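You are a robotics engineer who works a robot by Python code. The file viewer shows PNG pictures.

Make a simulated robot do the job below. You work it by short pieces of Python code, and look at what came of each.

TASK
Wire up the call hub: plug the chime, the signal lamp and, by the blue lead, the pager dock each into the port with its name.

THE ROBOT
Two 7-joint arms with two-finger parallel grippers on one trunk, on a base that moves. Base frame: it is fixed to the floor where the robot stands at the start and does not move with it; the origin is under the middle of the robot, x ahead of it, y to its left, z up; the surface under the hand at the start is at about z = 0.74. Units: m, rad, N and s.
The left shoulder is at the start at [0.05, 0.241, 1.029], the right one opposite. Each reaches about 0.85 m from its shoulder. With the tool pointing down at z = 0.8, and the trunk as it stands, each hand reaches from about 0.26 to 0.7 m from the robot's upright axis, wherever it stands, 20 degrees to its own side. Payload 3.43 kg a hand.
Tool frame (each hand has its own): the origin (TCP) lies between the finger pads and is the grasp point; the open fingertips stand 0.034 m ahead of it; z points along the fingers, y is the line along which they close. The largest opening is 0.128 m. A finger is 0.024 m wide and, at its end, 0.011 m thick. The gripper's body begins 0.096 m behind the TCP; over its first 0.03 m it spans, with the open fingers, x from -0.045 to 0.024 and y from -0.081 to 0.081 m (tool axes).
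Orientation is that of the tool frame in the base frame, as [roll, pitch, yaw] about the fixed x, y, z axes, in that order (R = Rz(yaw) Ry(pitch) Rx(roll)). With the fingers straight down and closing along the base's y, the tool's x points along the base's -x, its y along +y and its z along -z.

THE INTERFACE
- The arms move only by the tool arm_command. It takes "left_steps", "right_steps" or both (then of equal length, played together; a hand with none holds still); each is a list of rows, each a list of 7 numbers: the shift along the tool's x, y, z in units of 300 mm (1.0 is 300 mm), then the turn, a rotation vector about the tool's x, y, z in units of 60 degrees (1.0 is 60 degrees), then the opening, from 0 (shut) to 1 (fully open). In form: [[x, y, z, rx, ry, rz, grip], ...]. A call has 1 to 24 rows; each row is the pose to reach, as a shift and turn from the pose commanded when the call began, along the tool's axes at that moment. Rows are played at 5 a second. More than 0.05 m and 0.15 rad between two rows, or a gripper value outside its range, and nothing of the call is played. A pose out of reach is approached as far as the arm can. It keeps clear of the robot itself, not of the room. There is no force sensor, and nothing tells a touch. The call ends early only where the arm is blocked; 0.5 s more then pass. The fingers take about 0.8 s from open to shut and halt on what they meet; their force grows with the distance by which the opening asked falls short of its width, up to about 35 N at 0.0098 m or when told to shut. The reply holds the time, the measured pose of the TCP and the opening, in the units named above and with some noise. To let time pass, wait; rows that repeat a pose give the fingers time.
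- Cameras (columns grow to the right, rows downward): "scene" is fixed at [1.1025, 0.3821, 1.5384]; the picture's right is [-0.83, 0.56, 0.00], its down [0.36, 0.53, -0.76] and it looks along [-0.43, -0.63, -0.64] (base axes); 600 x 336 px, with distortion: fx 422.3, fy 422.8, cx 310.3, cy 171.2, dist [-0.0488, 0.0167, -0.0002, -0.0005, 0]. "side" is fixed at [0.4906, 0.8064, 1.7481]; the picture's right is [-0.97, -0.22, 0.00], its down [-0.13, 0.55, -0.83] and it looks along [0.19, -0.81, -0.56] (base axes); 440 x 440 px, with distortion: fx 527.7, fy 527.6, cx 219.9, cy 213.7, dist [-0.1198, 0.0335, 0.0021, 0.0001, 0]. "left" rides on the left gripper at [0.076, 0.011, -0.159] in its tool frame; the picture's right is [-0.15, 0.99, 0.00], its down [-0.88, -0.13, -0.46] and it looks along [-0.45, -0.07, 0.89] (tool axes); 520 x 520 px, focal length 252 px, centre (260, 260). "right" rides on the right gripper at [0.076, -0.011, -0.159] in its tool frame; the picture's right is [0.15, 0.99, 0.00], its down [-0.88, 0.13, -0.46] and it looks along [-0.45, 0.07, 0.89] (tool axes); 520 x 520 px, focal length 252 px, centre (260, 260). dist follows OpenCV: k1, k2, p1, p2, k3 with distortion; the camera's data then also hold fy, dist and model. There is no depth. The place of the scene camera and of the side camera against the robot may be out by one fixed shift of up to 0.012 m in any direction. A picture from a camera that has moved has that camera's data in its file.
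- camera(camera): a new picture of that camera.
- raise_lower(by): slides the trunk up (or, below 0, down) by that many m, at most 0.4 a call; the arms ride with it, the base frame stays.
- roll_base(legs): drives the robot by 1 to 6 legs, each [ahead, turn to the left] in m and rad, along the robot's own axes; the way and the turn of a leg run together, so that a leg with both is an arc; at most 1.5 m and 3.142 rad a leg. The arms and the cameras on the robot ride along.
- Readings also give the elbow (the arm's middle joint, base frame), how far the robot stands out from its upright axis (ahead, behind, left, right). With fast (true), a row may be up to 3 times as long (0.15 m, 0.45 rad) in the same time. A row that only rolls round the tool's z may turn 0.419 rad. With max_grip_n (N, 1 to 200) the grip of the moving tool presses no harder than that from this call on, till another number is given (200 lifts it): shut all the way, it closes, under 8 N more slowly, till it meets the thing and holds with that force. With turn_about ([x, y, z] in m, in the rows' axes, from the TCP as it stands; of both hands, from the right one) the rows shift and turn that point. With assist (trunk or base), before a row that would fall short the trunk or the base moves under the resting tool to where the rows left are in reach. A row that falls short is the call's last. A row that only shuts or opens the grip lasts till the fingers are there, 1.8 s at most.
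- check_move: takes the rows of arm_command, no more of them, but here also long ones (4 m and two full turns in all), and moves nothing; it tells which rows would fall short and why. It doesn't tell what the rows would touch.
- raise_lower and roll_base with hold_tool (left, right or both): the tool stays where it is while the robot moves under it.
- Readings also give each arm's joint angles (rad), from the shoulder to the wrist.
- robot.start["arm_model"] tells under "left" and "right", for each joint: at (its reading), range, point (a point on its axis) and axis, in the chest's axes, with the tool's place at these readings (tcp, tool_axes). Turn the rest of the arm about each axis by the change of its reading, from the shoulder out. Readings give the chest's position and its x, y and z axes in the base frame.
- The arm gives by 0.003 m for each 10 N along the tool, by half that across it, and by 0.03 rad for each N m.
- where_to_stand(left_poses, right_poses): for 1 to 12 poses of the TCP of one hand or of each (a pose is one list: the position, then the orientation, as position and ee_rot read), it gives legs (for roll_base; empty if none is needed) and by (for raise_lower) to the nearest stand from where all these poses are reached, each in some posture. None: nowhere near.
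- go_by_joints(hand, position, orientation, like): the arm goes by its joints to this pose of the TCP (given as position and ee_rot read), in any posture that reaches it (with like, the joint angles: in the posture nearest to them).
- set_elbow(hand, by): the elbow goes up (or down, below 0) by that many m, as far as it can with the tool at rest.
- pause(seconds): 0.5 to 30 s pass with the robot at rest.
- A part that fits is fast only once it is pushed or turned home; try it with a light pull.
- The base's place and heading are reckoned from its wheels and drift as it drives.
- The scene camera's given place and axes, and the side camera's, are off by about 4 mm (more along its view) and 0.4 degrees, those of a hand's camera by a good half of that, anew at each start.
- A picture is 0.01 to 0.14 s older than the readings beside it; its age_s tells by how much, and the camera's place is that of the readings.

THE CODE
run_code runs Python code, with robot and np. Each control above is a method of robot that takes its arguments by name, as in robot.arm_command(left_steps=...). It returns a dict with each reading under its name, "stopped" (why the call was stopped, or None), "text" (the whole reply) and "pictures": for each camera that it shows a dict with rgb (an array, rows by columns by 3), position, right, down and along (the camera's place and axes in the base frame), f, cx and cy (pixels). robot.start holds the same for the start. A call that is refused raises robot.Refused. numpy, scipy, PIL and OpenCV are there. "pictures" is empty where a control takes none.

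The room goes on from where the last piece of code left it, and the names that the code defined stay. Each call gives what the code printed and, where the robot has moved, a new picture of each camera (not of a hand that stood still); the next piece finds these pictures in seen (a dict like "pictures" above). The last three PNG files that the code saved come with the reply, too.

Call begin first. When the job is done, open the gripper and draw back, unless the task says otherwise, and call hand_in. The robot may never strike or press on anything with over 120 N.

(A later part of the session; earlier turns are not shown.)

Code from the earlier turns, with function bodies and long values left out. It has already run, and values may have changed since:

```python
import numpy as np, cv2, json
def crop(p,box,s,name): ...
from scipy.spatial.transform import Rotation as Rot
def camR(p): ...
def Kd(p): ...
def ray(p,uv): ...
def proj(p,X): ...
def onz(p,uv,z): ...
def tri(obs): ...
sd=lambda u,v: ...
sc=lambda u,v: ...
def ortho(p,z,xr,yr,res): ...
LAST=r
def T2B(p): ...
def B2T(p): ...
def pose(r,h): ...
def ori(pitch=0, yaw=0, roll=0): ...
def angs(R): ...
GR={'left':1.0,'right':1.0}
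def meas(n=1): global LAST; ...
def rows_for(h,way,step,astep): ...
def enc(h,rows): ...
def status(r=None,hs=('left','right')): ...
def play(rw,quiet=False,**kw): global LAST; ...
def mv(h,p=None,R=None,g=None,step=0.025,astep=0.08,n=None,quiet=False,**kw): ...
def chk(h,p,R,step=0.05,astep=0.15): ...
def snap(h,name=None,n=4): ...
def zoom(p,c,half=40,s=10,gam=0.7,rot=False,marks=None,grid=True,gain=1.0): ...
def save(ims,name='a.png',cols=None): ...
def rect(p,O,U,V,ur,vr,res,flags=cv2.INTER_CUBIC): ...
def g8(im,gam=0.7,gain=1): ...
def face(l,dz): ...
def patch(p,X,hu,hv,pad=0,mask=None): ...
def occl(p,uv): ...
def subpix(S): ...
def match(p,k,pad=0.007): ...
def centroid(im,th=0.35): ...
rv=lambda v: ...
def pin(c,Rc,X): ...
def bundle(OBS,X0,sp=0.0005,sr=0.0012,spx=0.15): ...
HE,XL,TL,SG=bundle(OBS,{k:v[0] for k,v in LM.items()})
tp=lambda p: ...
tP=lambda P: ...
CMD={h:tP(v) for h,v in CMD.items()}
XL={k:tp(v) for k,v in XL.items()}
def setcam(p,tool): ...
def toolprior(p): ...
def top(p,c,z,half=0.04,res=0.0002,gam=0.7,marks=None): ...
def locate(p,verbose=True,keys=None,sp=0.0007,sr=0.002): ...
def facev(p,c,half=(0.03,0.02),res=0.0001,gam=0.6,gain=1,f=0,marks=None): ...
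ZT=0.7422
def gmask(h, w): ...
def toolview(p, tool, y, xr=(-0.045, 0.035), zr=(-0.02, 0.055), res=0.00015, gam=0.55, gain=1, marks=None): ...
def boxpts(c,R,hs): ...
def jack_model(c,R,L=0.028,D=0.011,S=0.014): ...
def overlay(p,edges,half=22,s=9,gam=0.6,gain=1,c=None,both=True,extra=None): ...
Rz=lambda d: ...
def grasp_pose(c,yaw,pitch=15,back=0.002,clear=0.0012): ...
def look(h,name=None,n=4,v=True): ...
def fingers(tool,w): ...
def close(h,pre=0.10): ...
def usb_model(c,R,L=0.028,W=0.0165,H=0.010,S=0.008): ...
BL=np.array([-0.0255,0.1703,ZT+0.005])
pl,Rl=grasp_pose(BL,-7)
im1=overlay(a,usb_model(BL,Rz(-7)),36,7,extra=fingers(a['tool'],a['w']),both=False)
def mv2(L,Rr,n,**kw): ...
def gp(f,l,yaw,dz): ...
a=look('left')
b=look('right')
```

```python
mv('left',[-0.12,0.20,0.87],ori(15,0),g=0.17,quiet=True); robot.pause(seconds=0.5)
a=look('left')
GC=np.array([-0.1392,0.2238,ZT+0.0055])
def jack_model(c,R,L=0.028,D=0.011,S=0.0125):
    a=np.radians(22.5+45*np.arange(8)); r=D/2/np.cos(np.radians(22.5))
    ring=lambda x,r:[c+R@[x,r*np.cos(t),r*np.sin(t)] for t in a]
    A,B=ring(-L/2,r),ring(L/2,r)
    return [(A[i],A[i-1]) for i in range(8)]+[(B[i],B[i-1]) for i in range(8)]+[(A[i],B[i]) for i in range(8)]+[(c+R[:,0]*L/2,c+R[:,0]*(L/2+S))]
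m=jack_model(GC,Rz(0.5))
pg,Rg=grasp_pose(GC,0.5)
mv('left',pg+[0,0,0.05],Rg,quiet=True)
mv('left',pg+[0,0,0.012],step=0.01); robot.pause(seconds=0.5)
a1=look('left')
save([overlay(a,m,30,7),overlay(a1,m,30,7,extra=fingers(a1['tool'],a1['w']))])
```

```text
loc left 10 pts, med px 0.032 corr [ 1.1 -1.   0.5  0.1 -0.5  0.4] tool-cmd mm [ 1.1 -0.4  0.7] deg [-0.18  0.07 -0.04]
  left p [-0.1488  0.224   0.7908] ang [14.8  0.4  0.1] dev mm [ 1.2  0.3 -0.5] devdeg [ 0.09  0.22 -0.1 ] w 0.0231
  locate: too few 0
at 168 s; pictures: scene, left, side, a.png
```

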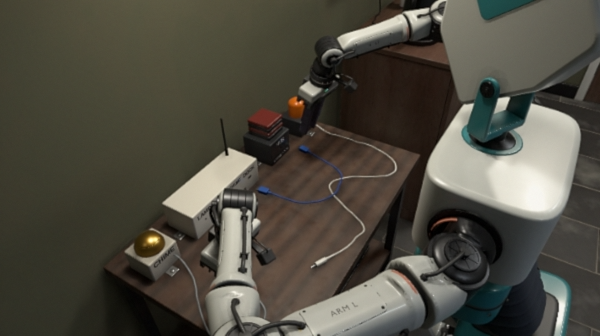

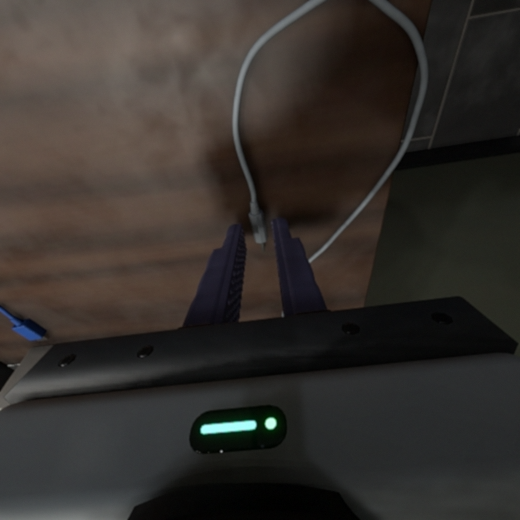

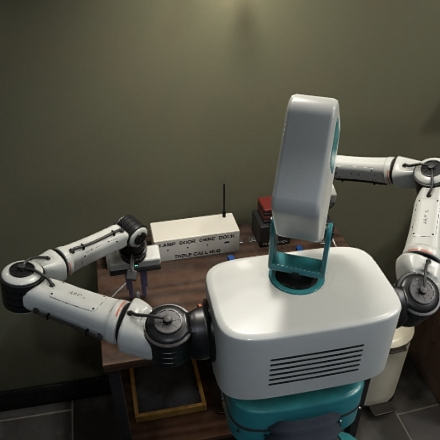

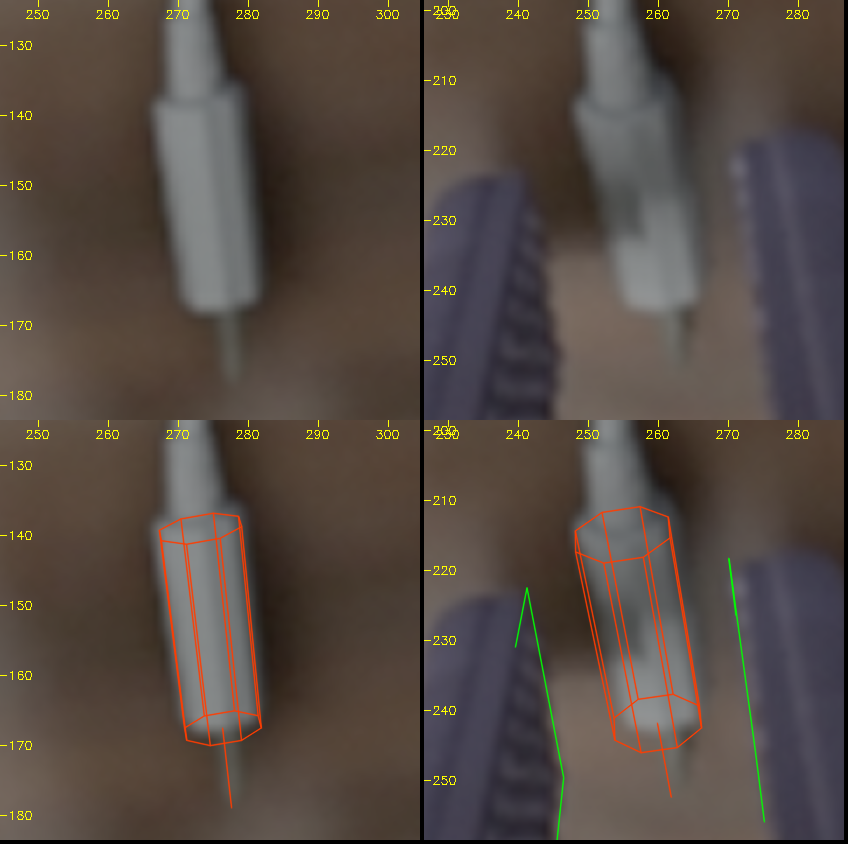

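```python
GC=np.array([-0.1408,0.2238,ZT+0.0055]); pg,Rg=grasp_pose(GC,1.0)
mv('left',pg+[0,0,0.0],Rg,step=0.004,quiet=True); robot.pause(seconds=0.5)
close('left')
# plug in the tool frame (centre, axes)
PL=(Rg.T@(GC-pg),Rg.T@Rz(1.0)); print(PL)
def tool_for(tip,PL,ln,Rp=np.eye(3)):
    R=Rp@PL[1].T; return np.array(tip)-Rp[:,0]*ln-R@PL[0],R
LJ=0.014+0.0125
mv('left',pg+[0,0,0.045],step=0.008,quiet=True)
p1,R1=tool_for(XL['CHIME']+[-0.06,0,0],PL,LJ)
mv('left',p1,R1,step=0.012,quiet=True)
p1,R1=tool_for(XL['CHIME']+[-0.02,0,0],PL,LJ)
mv('left',p1,R1,step=0.008)
OB=([-0.075,-0.115,0.825],ori(55,68))
chk('right',*OB)
```

```text
left p [-0.1513  0.2251  0.7789] ang [15.4  0.8  0.1] dev mm [ 0.3  1.5 -0.4] devdeg [ 0.09 -0.35 -0.2 ] w 0.0109
(array([-0.0022,  0.    ,  0.0334]), array([[-0.9659, -0.    , -0.2588],
       [ 0.    ,  1.    ,  0.    ],
       [ 0.2588, -0.    , -0.9659]]))
  left p [-0.0575  0.0013  0.8136] ang [15.2  0.  -0.1] dev mm [-0.2  1.3 -0.4] devdeg [-0.09 -0.18  0.01] w 0.0107
right hand would fall short: row 8, 9, 10 (row 8: joint 7 at its end (1 is at the shoulder); short by 0.013 m and 0.122 rad; another posture of the arm reaches the last pose; with assist the robot looks for a place from which the rows are in reach)
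at 179 s; pictures: scene, left, side
```

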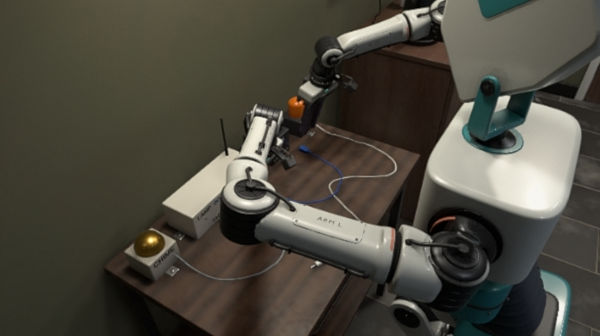

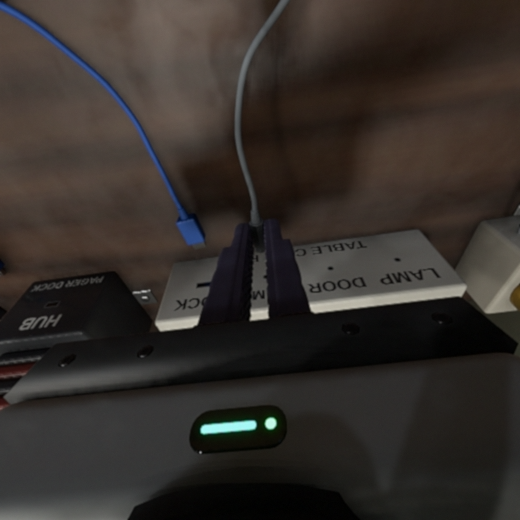

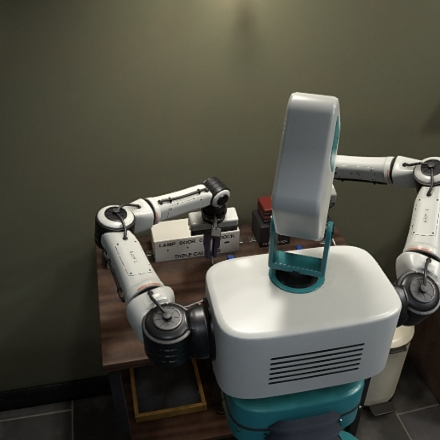

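```python
print(LAST['text'])
for P in [([-0.08,-0.085,0.855],ori(62,62)),([-0.085,-0.085,0.855],ori(62,55)),([-0.09,-0.08,0.855],ori(62,48)),([-0.085,-0.085,0.855],ori(62,62,-20)),([-0.085,-0.085,0.855],ori(62,62,20))]:
    chk('right',*P)
```

```text
time: 178.8
left_position: [0.8082, -0.3379, 0.8136]
left_ee_rot: [-3.14, 0.265, 2.065]
left_gripper_width: 0.0107
left_joint angles: [1.71, 0.337, -1.749, 1.44, 1.475, -1.344, 1.154]
left_elbow: [0.9378, -0.0307, 1.0688]
right_position: [0.5594, -0.4688, 0.8586]
right_ee_rot: [-3.137, 0.26, 1.974]
right_gripper_width: 0.0298
right_joint angles: [2.058, 0.59, -2.122, 1.545, -1.368, 1.175, -2.222]
right_elbow: [0.2631, -0.3037, 1.1514]
left joints allow a turn about the tool's z of: [4.014, -1.92]
trunk travel left (down, up): [-0.208, 0.193]
robot x, y, heading: [0.4931, 0.1345, -1.11]
stands out: [0.592, 0.28, 0.391, 0.473]
chest position: [0.4904, 0.135, 1.0342]
chest axes: [[0.447, -0.8945, 0.0], [0.8945, 0.447, 0.0], [0.0, 0.0, 1.0]]
every row is in reach
every row is in reach
every row is in reach
every row is in reach
right hand would fall short: row 8, 9 (row 8: joint 7 at its end (1 is at the shoulder); short by 0.018 m and 0.122 rad; another posture of the arm reaches the last pose; with assist the robot looks for a place from which the rows are in reach)
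at 179 s; pictures: scene, side
```

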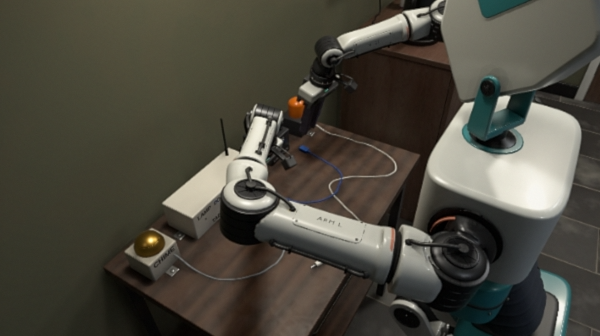

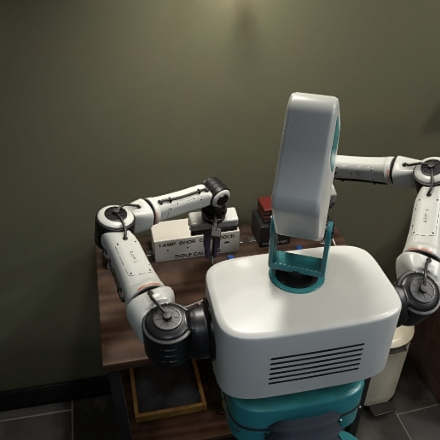

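```python
mv('right',[-0.12,-0.18,0.87],ori(62,50),g=0.03,quiet=True)
mv('right',[-0.08,-0.085,0.855],ori(62,62),step=0.012); robot.pause(seconds=0.5)
def xmask(p):
    o='left' if p['h']=='right' else 'right'; (pm,Rm),_=p['all'][o]; w=LAST[o+'_gripper_width']
    t,Rh=HE[p['h']]; pt,Rt=p['meas']; c=pt+Rt@t; Rc=Rt@Rh; m=np.zeros((520,520),np.uint8)
    bx=[([-0.014,0.014],[sg*(w/2-0.002),sg*(w/2+0.018)],[-0.1,0.036]) for sg in(1,-1)]
    if p.get('held',True) and w<0.02: bx.append(([-0.032,0.03],[-0.009,0.009],[0.02,0.046]))
    for box in bx:
        P=np.array([pm+Rm@[x,y,z] for x in box[0] for y in box[1] for z in box[2]])
        if (((P-c)@Rc)[:,2]<0.03).any(): continue
        cv2.fillConvexPoly(m,cv2.convexHull(pin(c,Rc,P).round().astype(np.int32)),1)
    return m
def plugw(tool,PL): return tool[0]+tool[1]@PL[0],tool[1]@PL[1]
def ring(X,r=0.002,n=16): 
    P=[X+r*np.array([0,np.cos(t),np.sin(t)]) for t in np.arange(n)*2*np.pi/n]; return [(P[i],P[i-1]) for i in range(n)]
a=look('left','g1L',8); b=look('right','g1R',8)
c,Rp=plugw(a['tool'],PL); print('tip',(c+Rp[:,0]*LJ-XL['CHIME'])*1000)
m=jack_model(c,Rp)
save([overlay(a,m,24,10,extra=ring(XL['CHIME']),c=(260,252),gam=0.5),overlay(b,m,(36,24),10,extra=ring(XL['CHIME']),c=proj(b,c+Rp[:,0]*0.012)[0])])
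```

```text
right p [-0.0802 -0.0849  0.8553] ang [62.  62.1  0.2] dev mm [-0.2  0.1  0.3] devdeg [0.07 0.14 0.09] w 0.0035
  loc left 7 pts, med px 0.031 corr [-0.  -0.8 -0.4 -1.   0.3 -0.2] tool-cmd mm [ 0.5  0.3 -0.3] deg [-0.09 -0.23 -0.04]
  loc right 9 pts, med px 0.019 corr [-0.9 -0.3  0.3  0.4 -3.5 -0.1] tool-cmd mm [-0.1 -0.6 -0.1] deg [ 0.05 -0.05  0.04]
tip [-19.3267   0.174   -0.188 ]
at 186 s; pictures: scene, right, side, a.png
```

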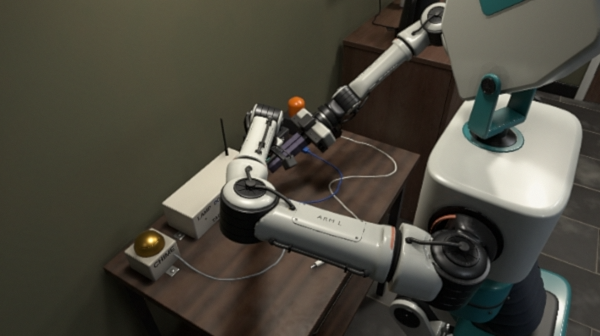

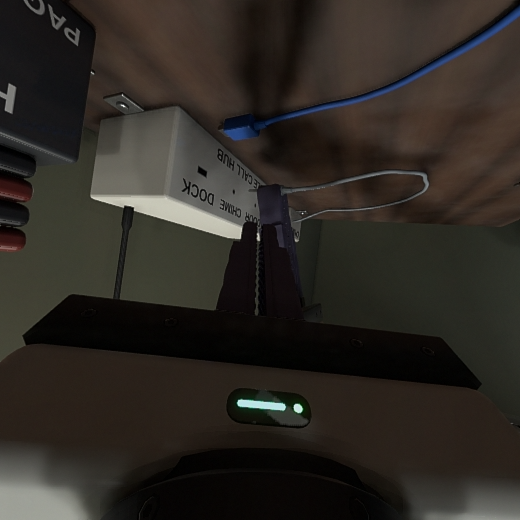

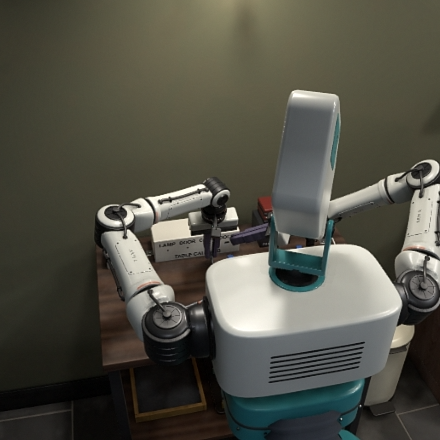

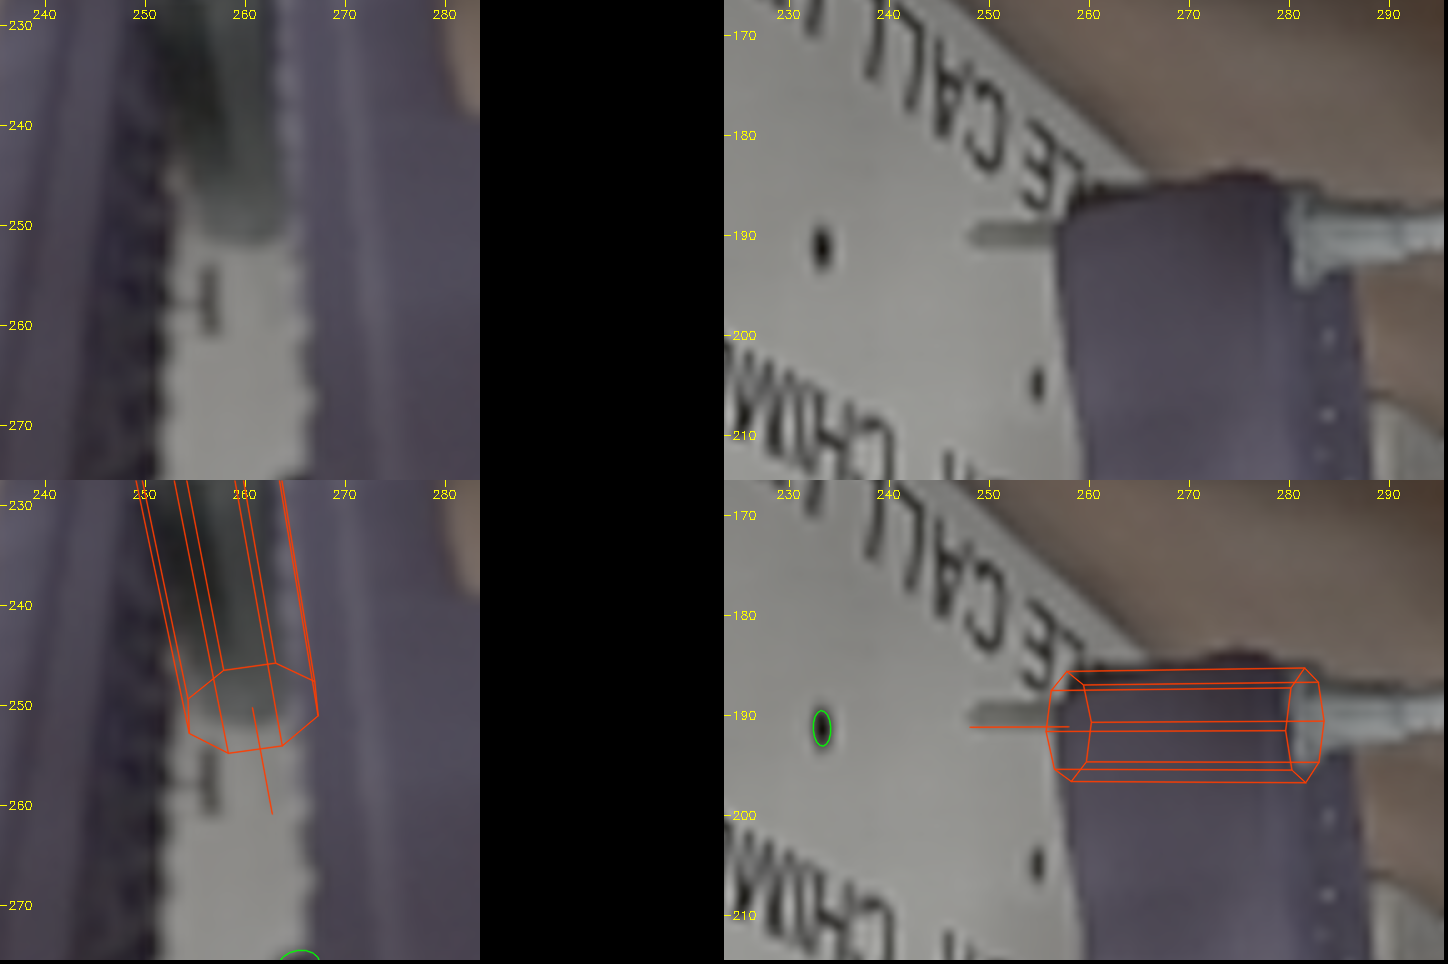

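```python
p1,R1=tool_for(XL['CHIME']+[-0.055,0,0],PL,LJ)
mv('left',p1,R1,step=0.008); robot.pause(seconds=0.5)
a2=look('left','g2L',16); b2=look('right','g2R',16)
def stretch(im):
    im=im.astype(np.float32); lo,hi=np.percentile(im,1),np.percentile(im,99); return np.clip((im-lo)/(hi-lo)*255,0,255).astype(np.uint8)
def axisview(p,c,Rp,xr=(0.008,0.034),hw=0.006,res=0.00005):
    # picture rectified on the plane that holds the axis and faces the camera
    d=Rp[:,0]; n=np.cross(d,c-p['position']); n/=np.linalg.norm(n)
    if n[2]+n[1]<0: n=-n
    im,_=rect(p,c,d,-n,xr,(-hw,hw),res); return im,n
def showaxis(p,c,Rp,xr=(0.008,0.034),hw=0.006,res=0.00005,ch=None,lohi=None):
    im,n=axisview(p,c,Rp,xr,hw,res)
    if ch is not None: im=np.repeat((im@np.array(ch,np.float32))[...,None],3,2)
    im=stretch(im) if lohi is None else np.clip((im-lohi[0])/(lohi[1]-lohi[0])*255,0,255).astype(np.uint8)
    im=np.ascontiguousarray(im)
    for k in range(-int(hw*1000)+1,int(hw*1000)):
        y=int(round((hw-k*0.001)/res)); cv2.line(im,(0,y),(8,y),(255,255,0),1); cv2.putText(im,str(k),(10,y+4),0,0.35,(255,255,0),1)
    for x in np.arange(np.ceil(xr[0]/0.002)*0.002,xr[1],0.002):
        xx=int(round((x-xr[0])/res)); cv2.putText(im,'%d'%round(x*1000),(xx-7,18),0,0.35,(255,255,0),1); cv2.line(im,(xx,0),(xx,6),(255,255,0),1); cv2.drawMarker(im,(xx,int(round(hw/res))),(255,0,0),cv2.MARKER_CROSS,5,1)
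    cv2.putText(im,'up='+str(n.round(2)),(30,im.shape[0]-6),0,0.4,(0,255,255),1)
    return im
c2,Rp2=plugw(a2['tool'],PL)
save([showaxis(a2,c2,Rp2),showaxis(a2,c2,Rp2,ch=[-1,1,0]),showaxis(b2,c2,Rp2),showaxis(b2,c2,Rp2,xr=(-0.036,-0.01)),showaxis(a,c,Rp,ch=[.3,.4,.3],lohi=(60,85)),showaxis(b,c,Rp),showaxis(a2,c2,Rp2,xr=(-0.036,-0.01)),showaxis(b,c,Rp,xr=(-0.036,-0.01))],'a.png',2)
```

```text
left p [-0.0911  0.0014  0.8138] ang [14.7 -0.   0.1] dev mm [ 1.2  1.4 -0.2] devdeg [ 0.09  0.33 -0.  ] w 0.0107
  loc left 4 pts, med px 0.014 corr [-0.2 -0.5 -0.5 -0.3  0.1 -0.2] tool-cmd mm [ 1.4  0.5 -0.3] deg [0.11 0.28 0.02]
  loc right 11 pts, med px 0.019 corr [-0.7 -0.3  0.2  0.9 -3.4  0.1] tool-cmd mm [-0.1 -0.7 -0.1] deg [ 0.08 -0.04  0.05]
at 187 s; pictures: scene, left, side, a.png
```

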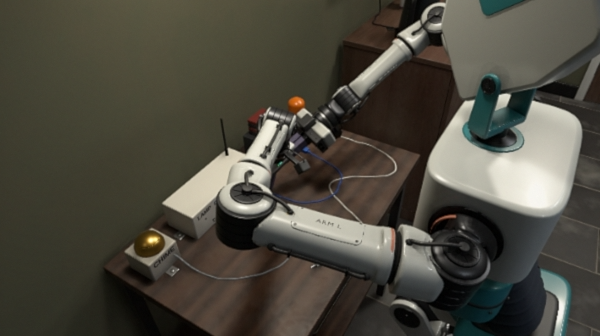

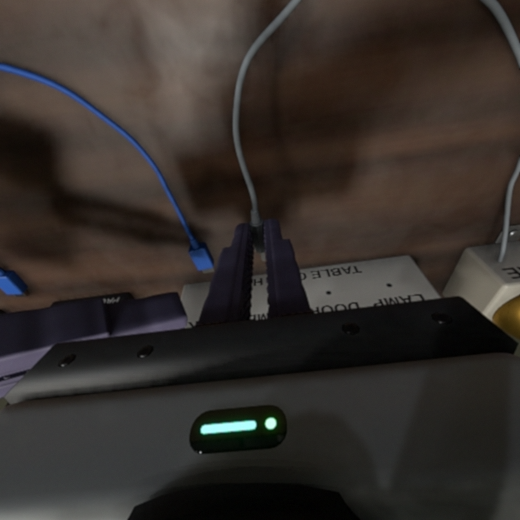

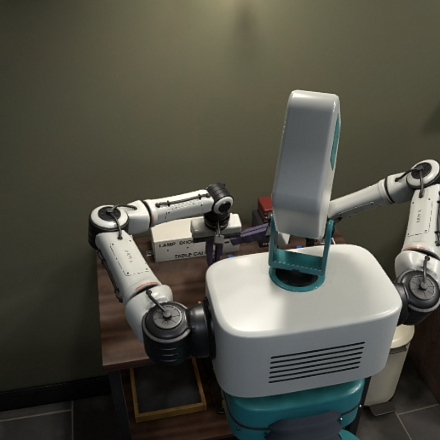

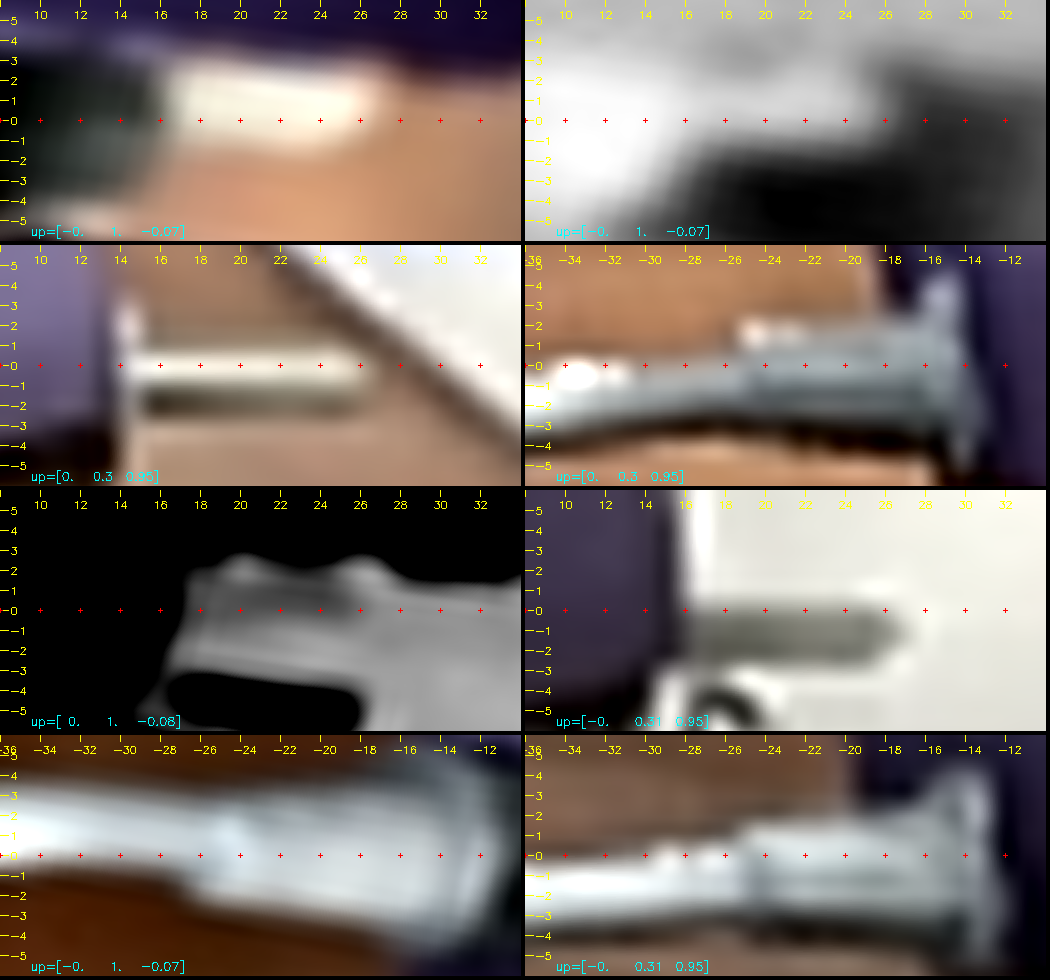

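```python
def adj(PL,dx=0,dy=0,dz=0,pitchdown=0,yaw=0,roll=0):
    return PL[0]+PL[1]@np.array([dx,dy,dz])/1000, PL[1]@Rot.from_euler('ZYX',[yaw,pitchdown,roll],degrees=True).as_matrix()
PL=adj(PL,0,0.48,-1.19,0.3,-0.1); LJ=0.027
def tipof(p,PL,ln): 
    c,Rp=plugw(p['tool'],PL); return c+Rp[:,0]*ln,Rp
def rep(p,PL,ln,port):
    t,Rp=tipof(p,PL,ln); e=(t-XL[port])*1000; an=Rot.from_matrix(Rp).as_euler('ZYX',degrees=True)
    print('  TIP-port mm',e.round(2),'yaw,pitchdown,roll',an.round(2)); return e/1000
p1,R1=tool_for(XL['CHIME']+[-0.015,0,0],PL,LJ); mv('left',p1,R1,step=0.008,quiet=True)
p1,R1=tool_for(XL['CHIME']+[-0.004,0,0],PL,LJ); mv('left',p1,R1,step=0.003); robot.pause(seconds=0.5)
def both(PL,ln,port,model,hold='left',n=8,xr=(0.010,0.036),hw=0.006):
    o='right' if hold=='left' else 'left'
    a=look(hold,None,n); b=look(o,None,n); e=rep(a,PL,ln,port); c,Rp=plugw(a['tool'],PL); m=model(c,Rp)
    ex=ring(XL[port]) if port in('CHIME','LAMP') else [(XL[port]+[0,i*0.0063,j*0.0025],XL[port]+[0,k*0.0063,l*0.0025]) for i,j,k,l in[(1,1,1,-1),(1,-1,-1,-1),(-1,-1,-1,1),(-1,1,1,1)]]
    save([overlay(a,m,20,10,extra=ex,c=proj(a,c+Rp[:,0]*ln)[0],gam=0.5),overlay(b,m,(30,20),10,extra=ex,c=proj(b,c+Rp[:,0]*0.015)[0])],'a.png')
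    # views along the port's own axis
    cp=XL[port]
    save([showaxis(a,cp,np.eye(3),xr=(-0.02,0.006),hw=hw),showaxis(b,cp,np.eye(3),xr=(-0.02,0.006),hw=hw)],'b.png')
    return a,b,e
a,b,e=both(PL,LJ,'CHIME',jack_model)
```

```text
left p [-0.0416  0.0008  0.814 ] ang [15.4  0.  -0. ] dev mm [ 0.4  1.3 -1.2] devdeg [-0.03 -0.11 -0.08] w 0.0107
  loc left 7 pts, med px 0.022 corr [-0.3 -0.3  0.4  0.5  0.4 -0. ] tool-cmd mm [ 0.5 -0.1 -0.2] deg [-0.04 -0.08 -0.06]
  loc right 6 pts, med px 0.032 corr [-0.5 -0.   0.3  0.1 -2.  -0.4] tool-cmd mm [ 0.2 -0.4 -0.1] deg [0.04 0.04 0.02]
  TIP-port mm [-3.48 -0.2  -0.17] yaw,pitchdown,roll [-0.06 -0.08 -0.04]
at 191 s; pictures: scene, left, side, a.png, b.png
```

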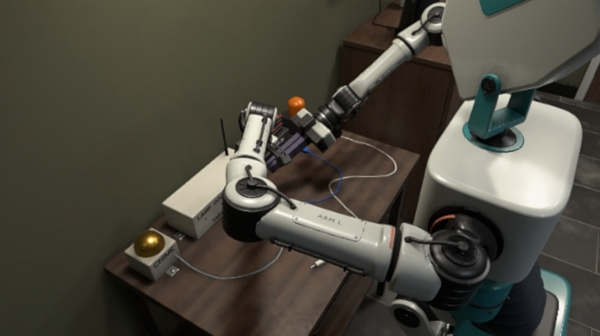

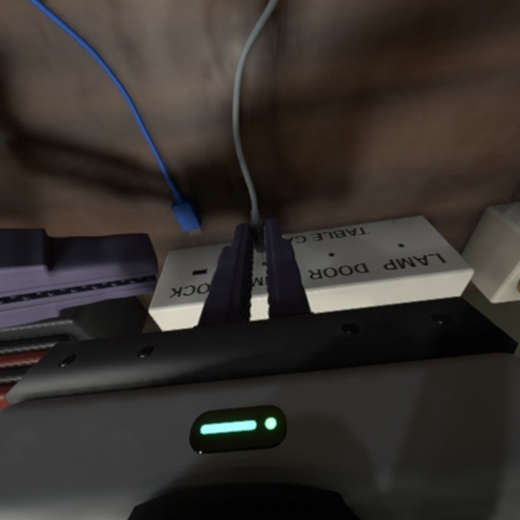

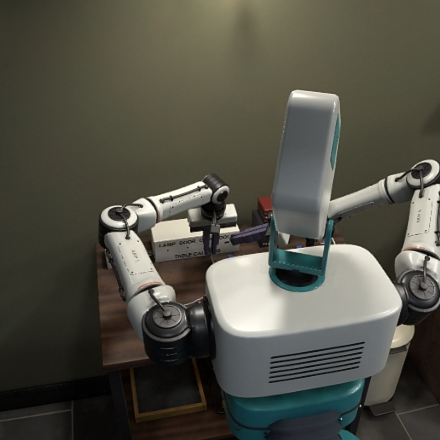

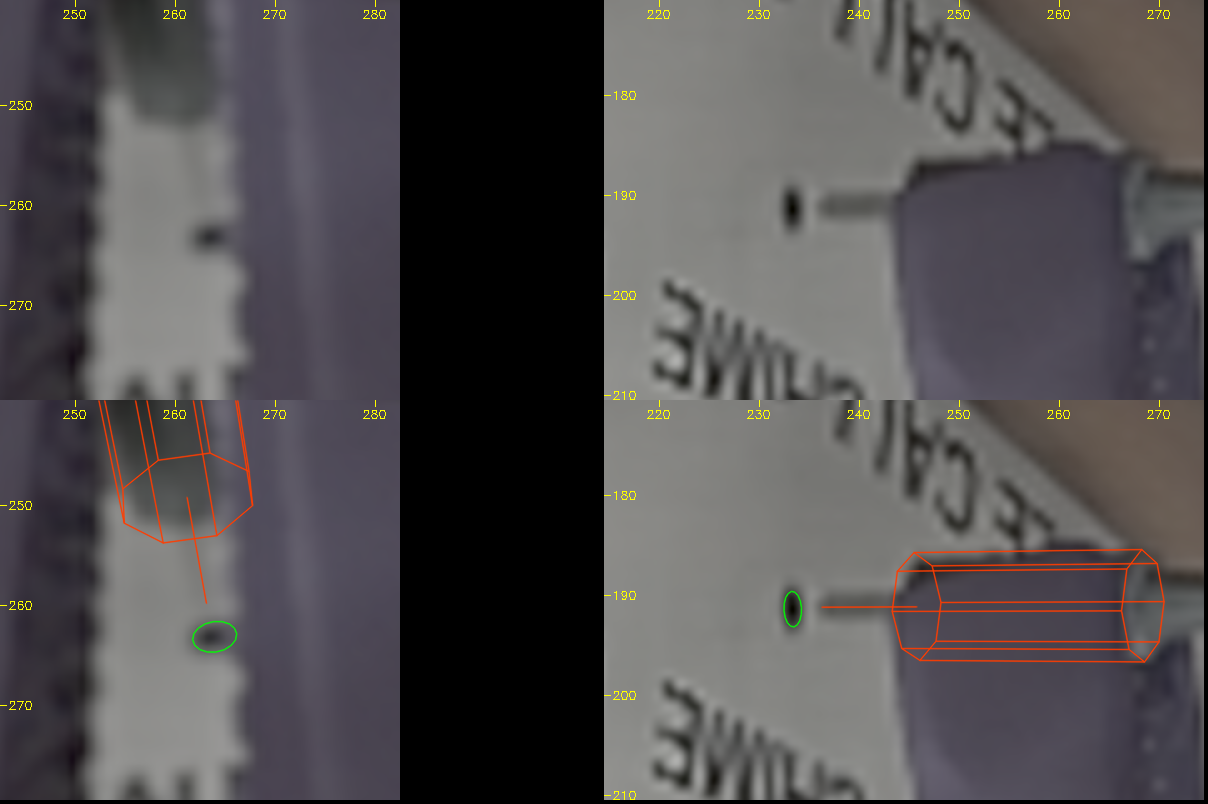

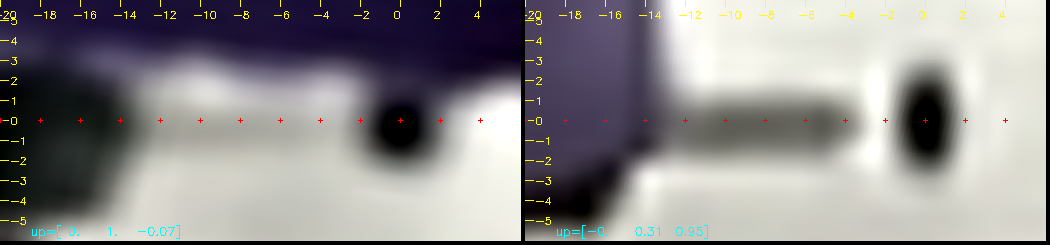

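```python
def rel(h,d,step=0.001,**kw): return mv(h,CMD[h][0]+np.array(d)/1000,step=step,**kw)
rel('left',[1,0.2,0.3],quiet=True)
rel('left',[5.5,0,0]); robot.pause(seconds=0.5)
a,b,e=both(PL,LJ,'CHIME',jack_model)
```

```text
left p [-0.0343  0.0003  0.8136] ang [15.4 -0.  -0. ] dev mm [ 1.1  0.6 -1.9] devdeg [-0.03 -0.06 -0.14] w 0.0107
  loc left 7 pts, med px 0.028 corr [-0.5  0.   0.  -0.9  1.3  0.2] tool-cmd mm [ 0.7  0.1 -0.4] deg [-0.15  0.01 -0.17]
  loc right 5 pts, med px 0.033 corr [-0.5  0.1  0.6 -0.4 -1.8 -0.1] tool-cmd mm [ 0.1 -0.4  0.1] deg [ 0.01  0.05 -0.02]
  TIP-port mm [ 3.21  0.14 -0.06] yaw,pitchdown,roll [-0.17  0.01 -0.15]
at 193 s; pictures: scene, left, side, a.png, b.png
```

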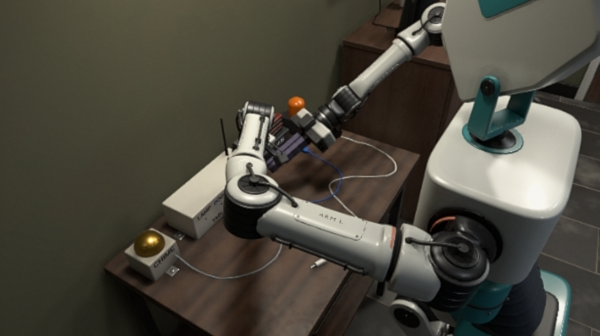

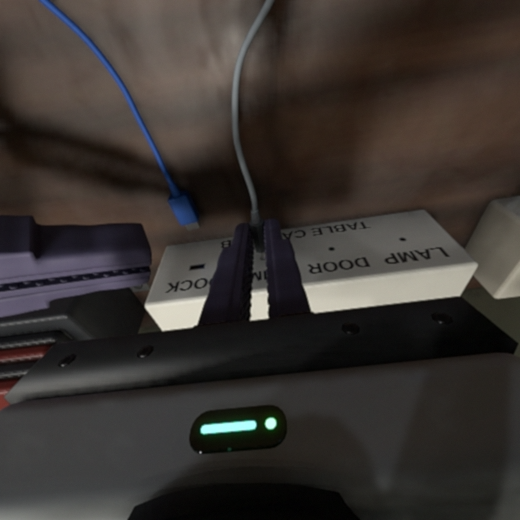

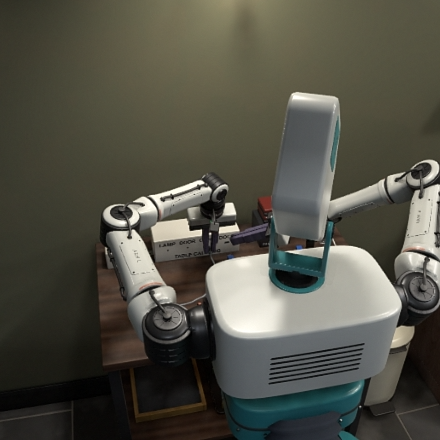

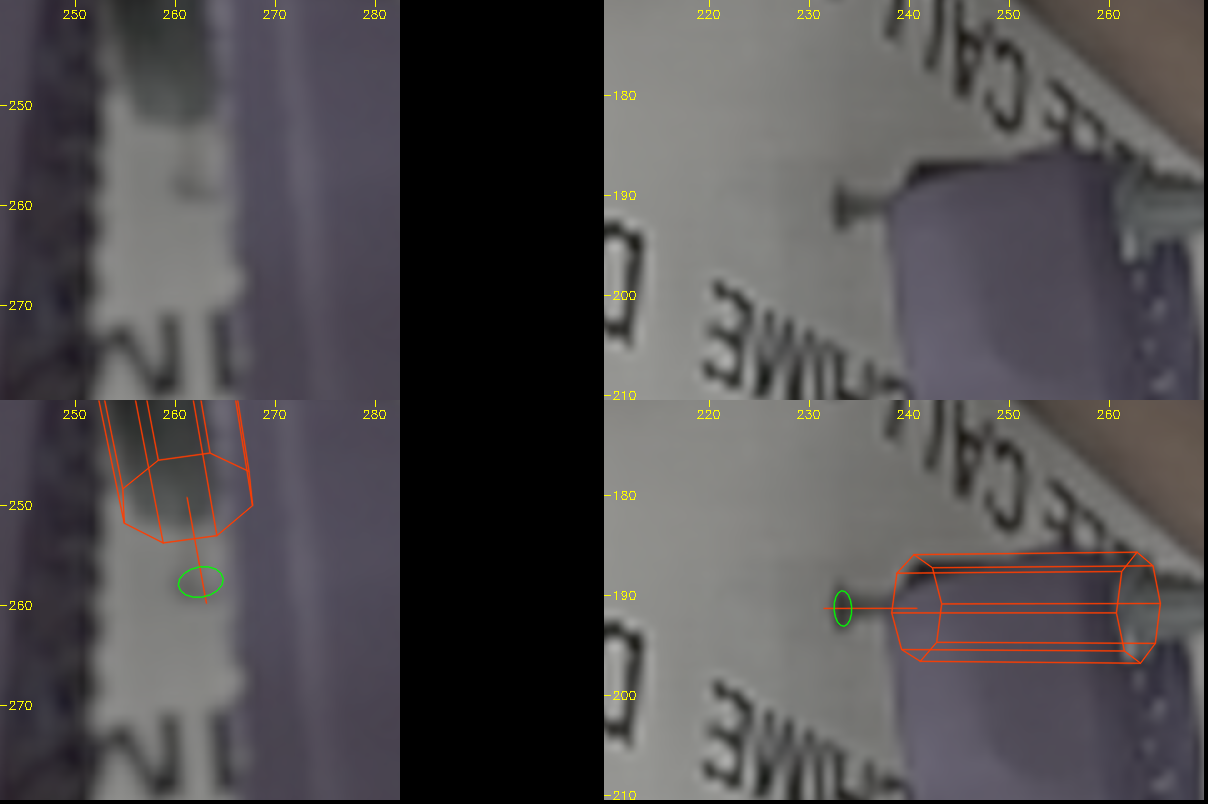

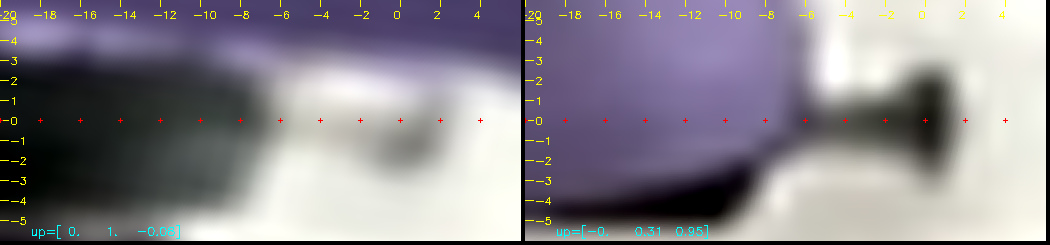

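```python
def push(h,PL,ln,port,steps,maxlag=3.5):
    for d in steps:
        rel(h,[d,0,0],quiet=True); robot.pause(seconds=0.5)
        a=look(h,None,4,False); t,Rp=tipof(a,PL,ln); tc,_=tipof({'tool':CMD[h]},PL,ln)
        lag=(tc-t)[0]*1000
        print('cmd %.1f'%((tc-XL[port])[0]*1000),'tip',((t-XL[port])*1000).round(2),'lag %.2f'%lag,'ang',Rot.from_matrix(Rp).as_euler('ZYX',degrees=True).round(2),'n',len(a.get('obs',[])),'w',a['w'])
        if lag>maxlag: break
push('left',PL,LJ,'CHIME',[2,2,2,1.5,1.5,1.5,1.5])
a,b,e=both(PL,LJ,'CHIME',jack_model)
```

```text
cmd 4.5 tip [ 3.91  0.17 -0.08] lag 0.59 ang [-0.22  0.03 -0.16] n 7 w 0.0107
cmd 6.5 tip [ 5.03  0.18 -0.16] lag 1.47 ang [-0.19  0.18 -0.07] n 7 w 0.0107
cmd 8.5 tip [ 7.69  0.15 -0.07] lag 0.81 ang [-0.23  0.2  -0.17] n 8 w 0.0107
cmd 10.0 tip [ 7.97  0.16 -0.07] lag 2.03 ang [-0.17  0.4  -0.09] n 8 w 0.0107
cmd 11.5 tip [ 8.62  0.16 -0.08] lag 2.88 ang [-0.21  0.35 -0.12] n 8 w 0.0107
cmd 13.0 tip [ 9.23  0.16 -0.11] lag 3.77 ang [-0.16  0.54  0.  ] n 8 w 0.0107
  loc left 8 pts, med px 0.015 corr [-0.3 -0.7  0.3 -0.2 -0.1 -0.1] tool-cmd mm [-3.5  0.1 -0.1] deg [-0.    0.54 -0.17]
  loc right 5 pts, med px 0.028 corr [-0.6  0.3  0.7 -0.6 -1.5 -0. ] tool-cmd mm [-0.2 -0.3  0.4] deg [-0.01  0.02 -0.01]
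  TIP-port mm [ 9.23  0.16 -0.11] yaw,pitchdown,roll [-0.17  0.54 -0.  ]
at 200 s; pictures: scene, left, side, a.png, b.png
```

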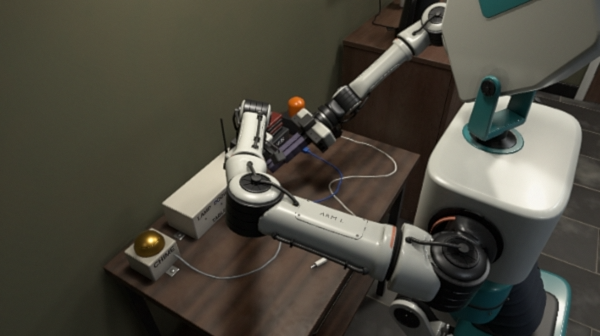

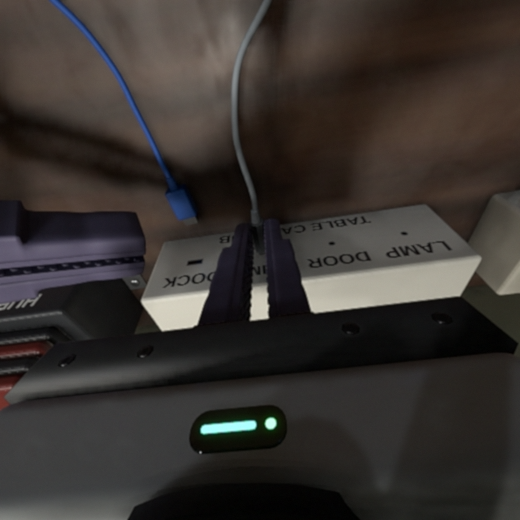

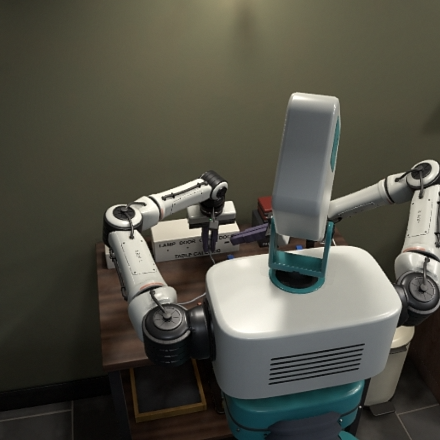

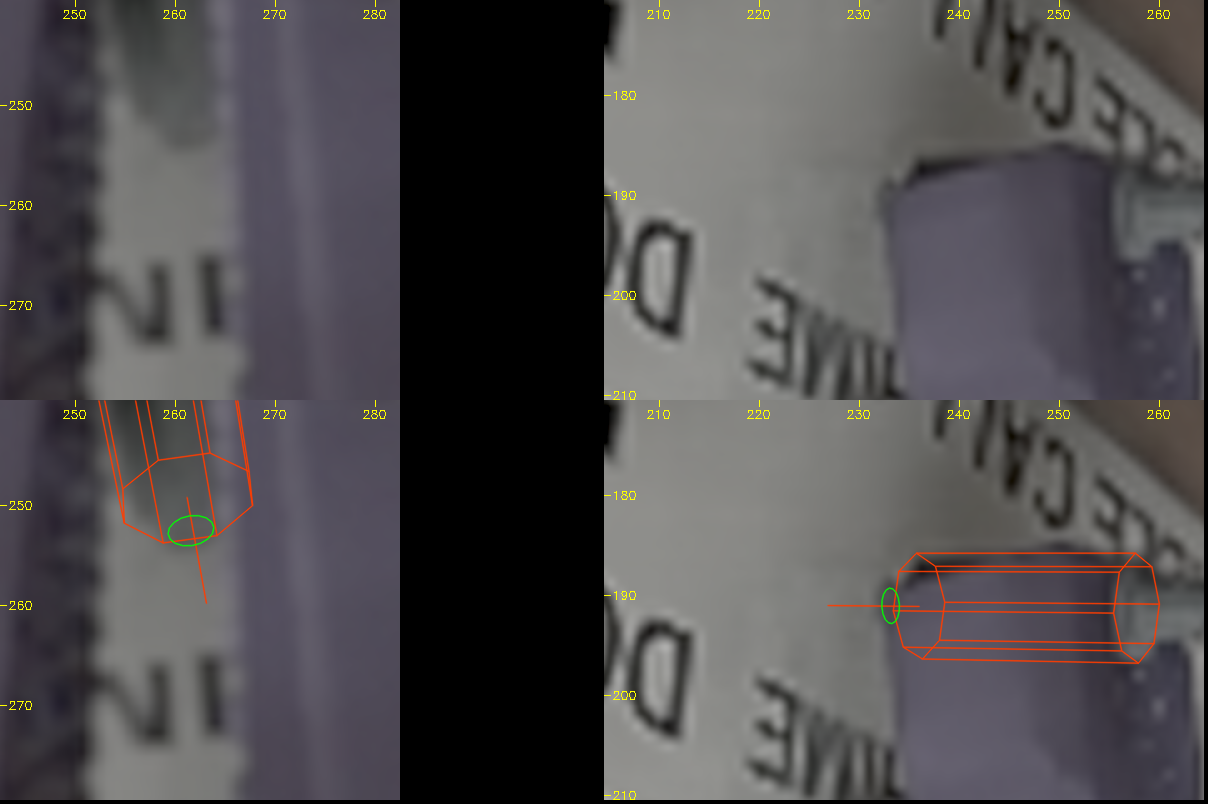

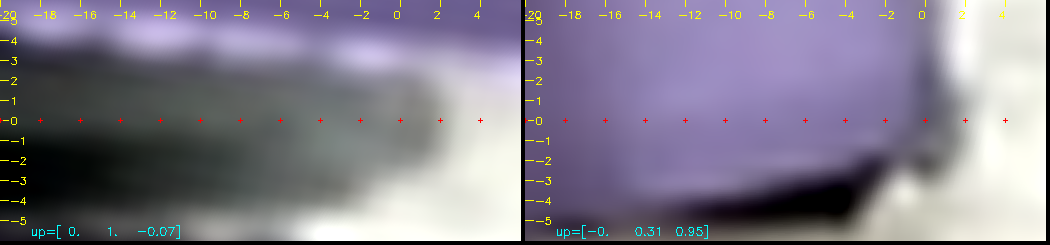

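```python
def turn_tip(h,PL,ln,yaw=0,pitchdown=0,roll=0,d=(0,0,0),n=2):
    t,Rp=tipof({'tool':CMD[h]},PL,ln)
    Rn=Rot.from_euler('ZYX',[yaw,pitchdown,roll],degrees=True).as_matrix()@Rp
    p,R=tool_for(t+np.array(d)/1000,PL,ln,Rn); return mv(h,p,R,n=n,quiet=True)
turn_tip('left',PL,LJ-0.005,pitchdown=-0.6)
push('left',PL,LJ,'CHIME',[0,1.5,1.5,1.5,1.5],maxlag=6.5)
a,b,e=both(PL,LJ,'CHIME',jack_model)
```

```text
cmd 13.0 tip [ 9.38  0.17 -0.08] lag 3.62 ang [0.19 0.2  0.1 ] n 8 w 0.0107
cmd 14.5 tip [ 9.81  0.18 -0.13] lag 4.69 ang [0.16 0.19 0.1 ] n 8 w 0.0107
cmd 16.0 tip [12.31  0.17 -0.06] lag 3.69 ang [0.25 0.18 0.1 ] n 8 w 0.0107
cmd 17.5 tip [13.26  0.18 -0.08] lag 4.24 ang [0.19 0.15 0.08] n 8 w 0.0107
cmd 19.0 tip [14.26  0.14  0.05] lag 4.74 ang [0.1  0.2  0.06] n 8 w 0.0107
  loc left 8 pts, med px 0.031 corr [-0.1 -0.5 -0.3 -0.3  0.5 -0.6] tool-cmd mm [-4.3 -0.2  0.2] deg [0.06 0.8  0.1 ]
  loc right 5 pts, med px 0.030 corr [-0.7  0.3  0.9 -0.7 -1.2  0.3] tool-cmd mm [-0.4 -0.4  0.5] deg [ 0.01  0.02 -0.06]
  TIP-port mm [14.27  0.14  0.04] yaw,pitchdown,roll [0.1  0.2  0.06]
at 205 s; pictures: scene, left, side, a.png, b.png
```

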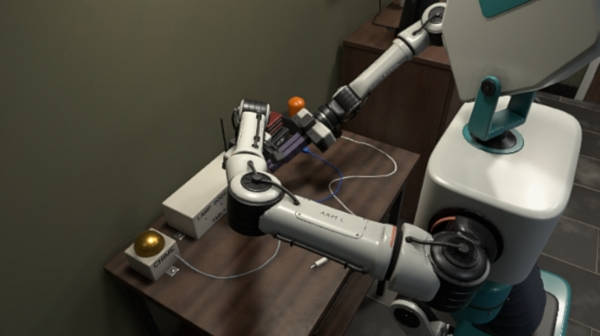

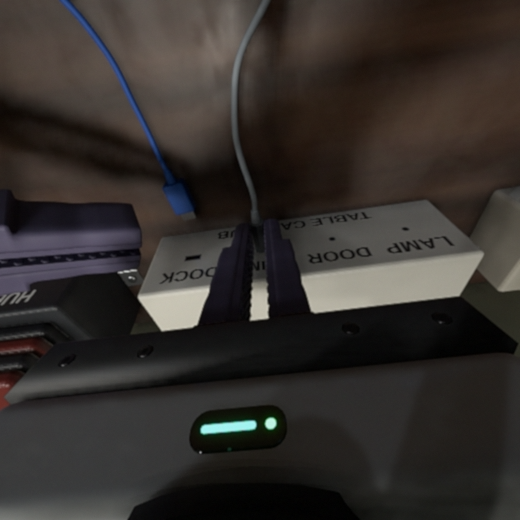

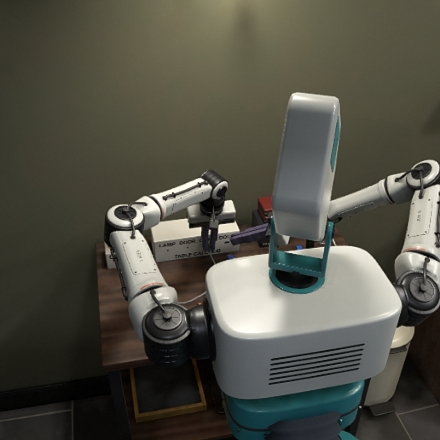

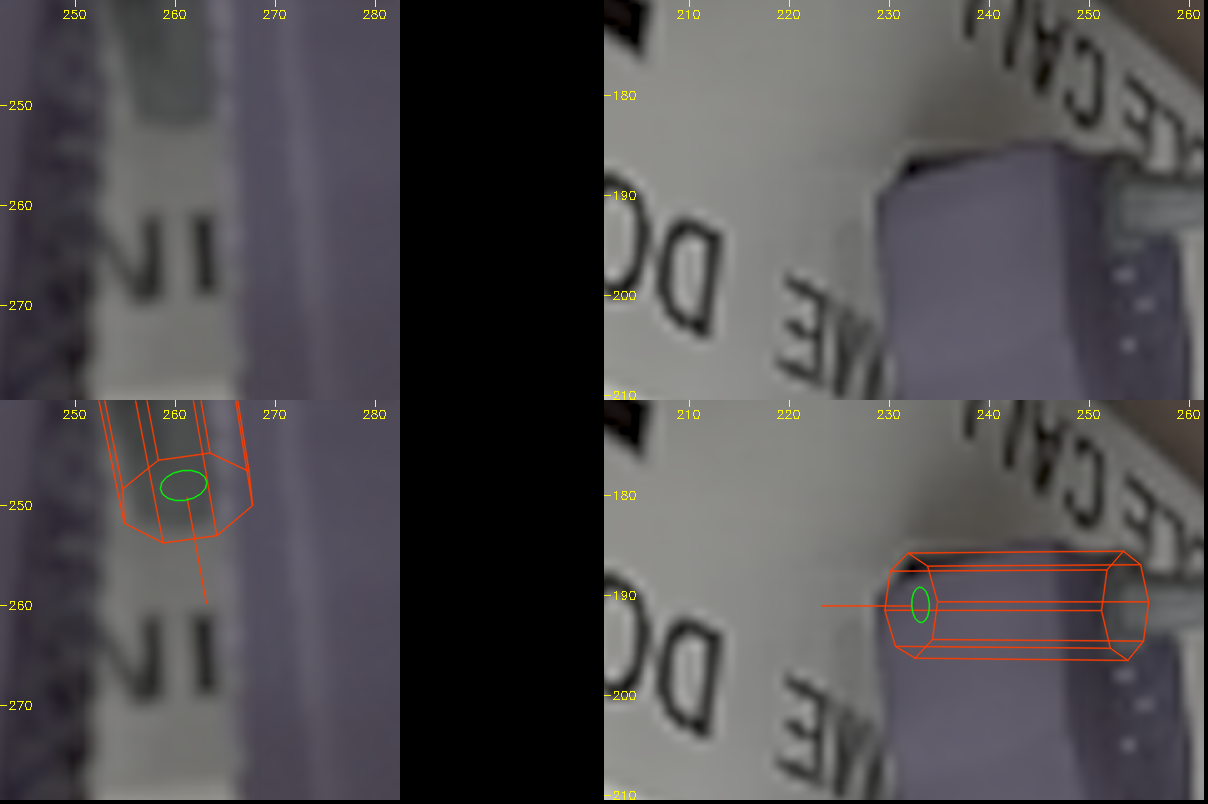

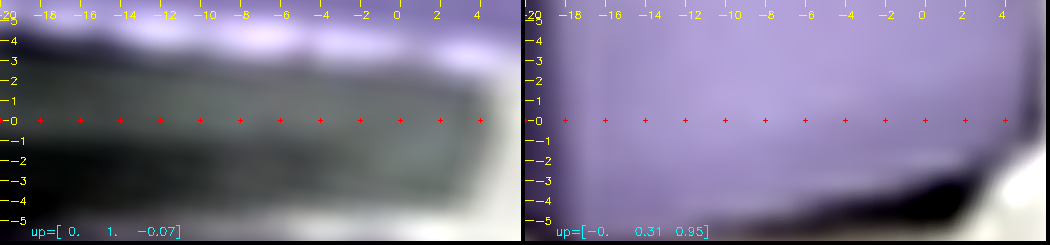

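```python
push('left',PL,LJ,'CHIME',[1,1,1],maxlag=6.8)
a,b,e=both(PL,LJ,'CHIME',jack_model)
```

```text
cmd 20.0 tip [14.35  0.15 -0.04] lag 5.65 ang [0.07 0.41 0.08] n 8 w 0.0107
cmd 21.0 tip [14.34  0.15 -0.04] lag 6.66 ang [0.13 0.52 0.18] n 8 w 0.0107
cmd 22.0 tip [14.4   0.16 -0.16] lag 7.60 ang [0.13 0.65 0.18] n 8 w 0.0107
  loc left 8 pts, med px 0.024 corr [ 0.1 -0.4  0.2 -0.5  0.2 -1.3] tool-cmd mm [-6.9 -0.2  0.3] deg [0.18 1.25 0.13]
  loc right 5 pts, med px 0.020 corr [-0.3  0.2  0.7 -1.7 -1.7 -0.8] tool-cmd mm [-0.8 -0.6  0.7] deg [ 0.03 -0.1   0.04]
  TIP-port mm [14.4   0.16 -0.16] yaw,pitchdown,roll [0.13 0.65 0.18]
at 208 s; pictures: scene, side, a.png, b.png
```

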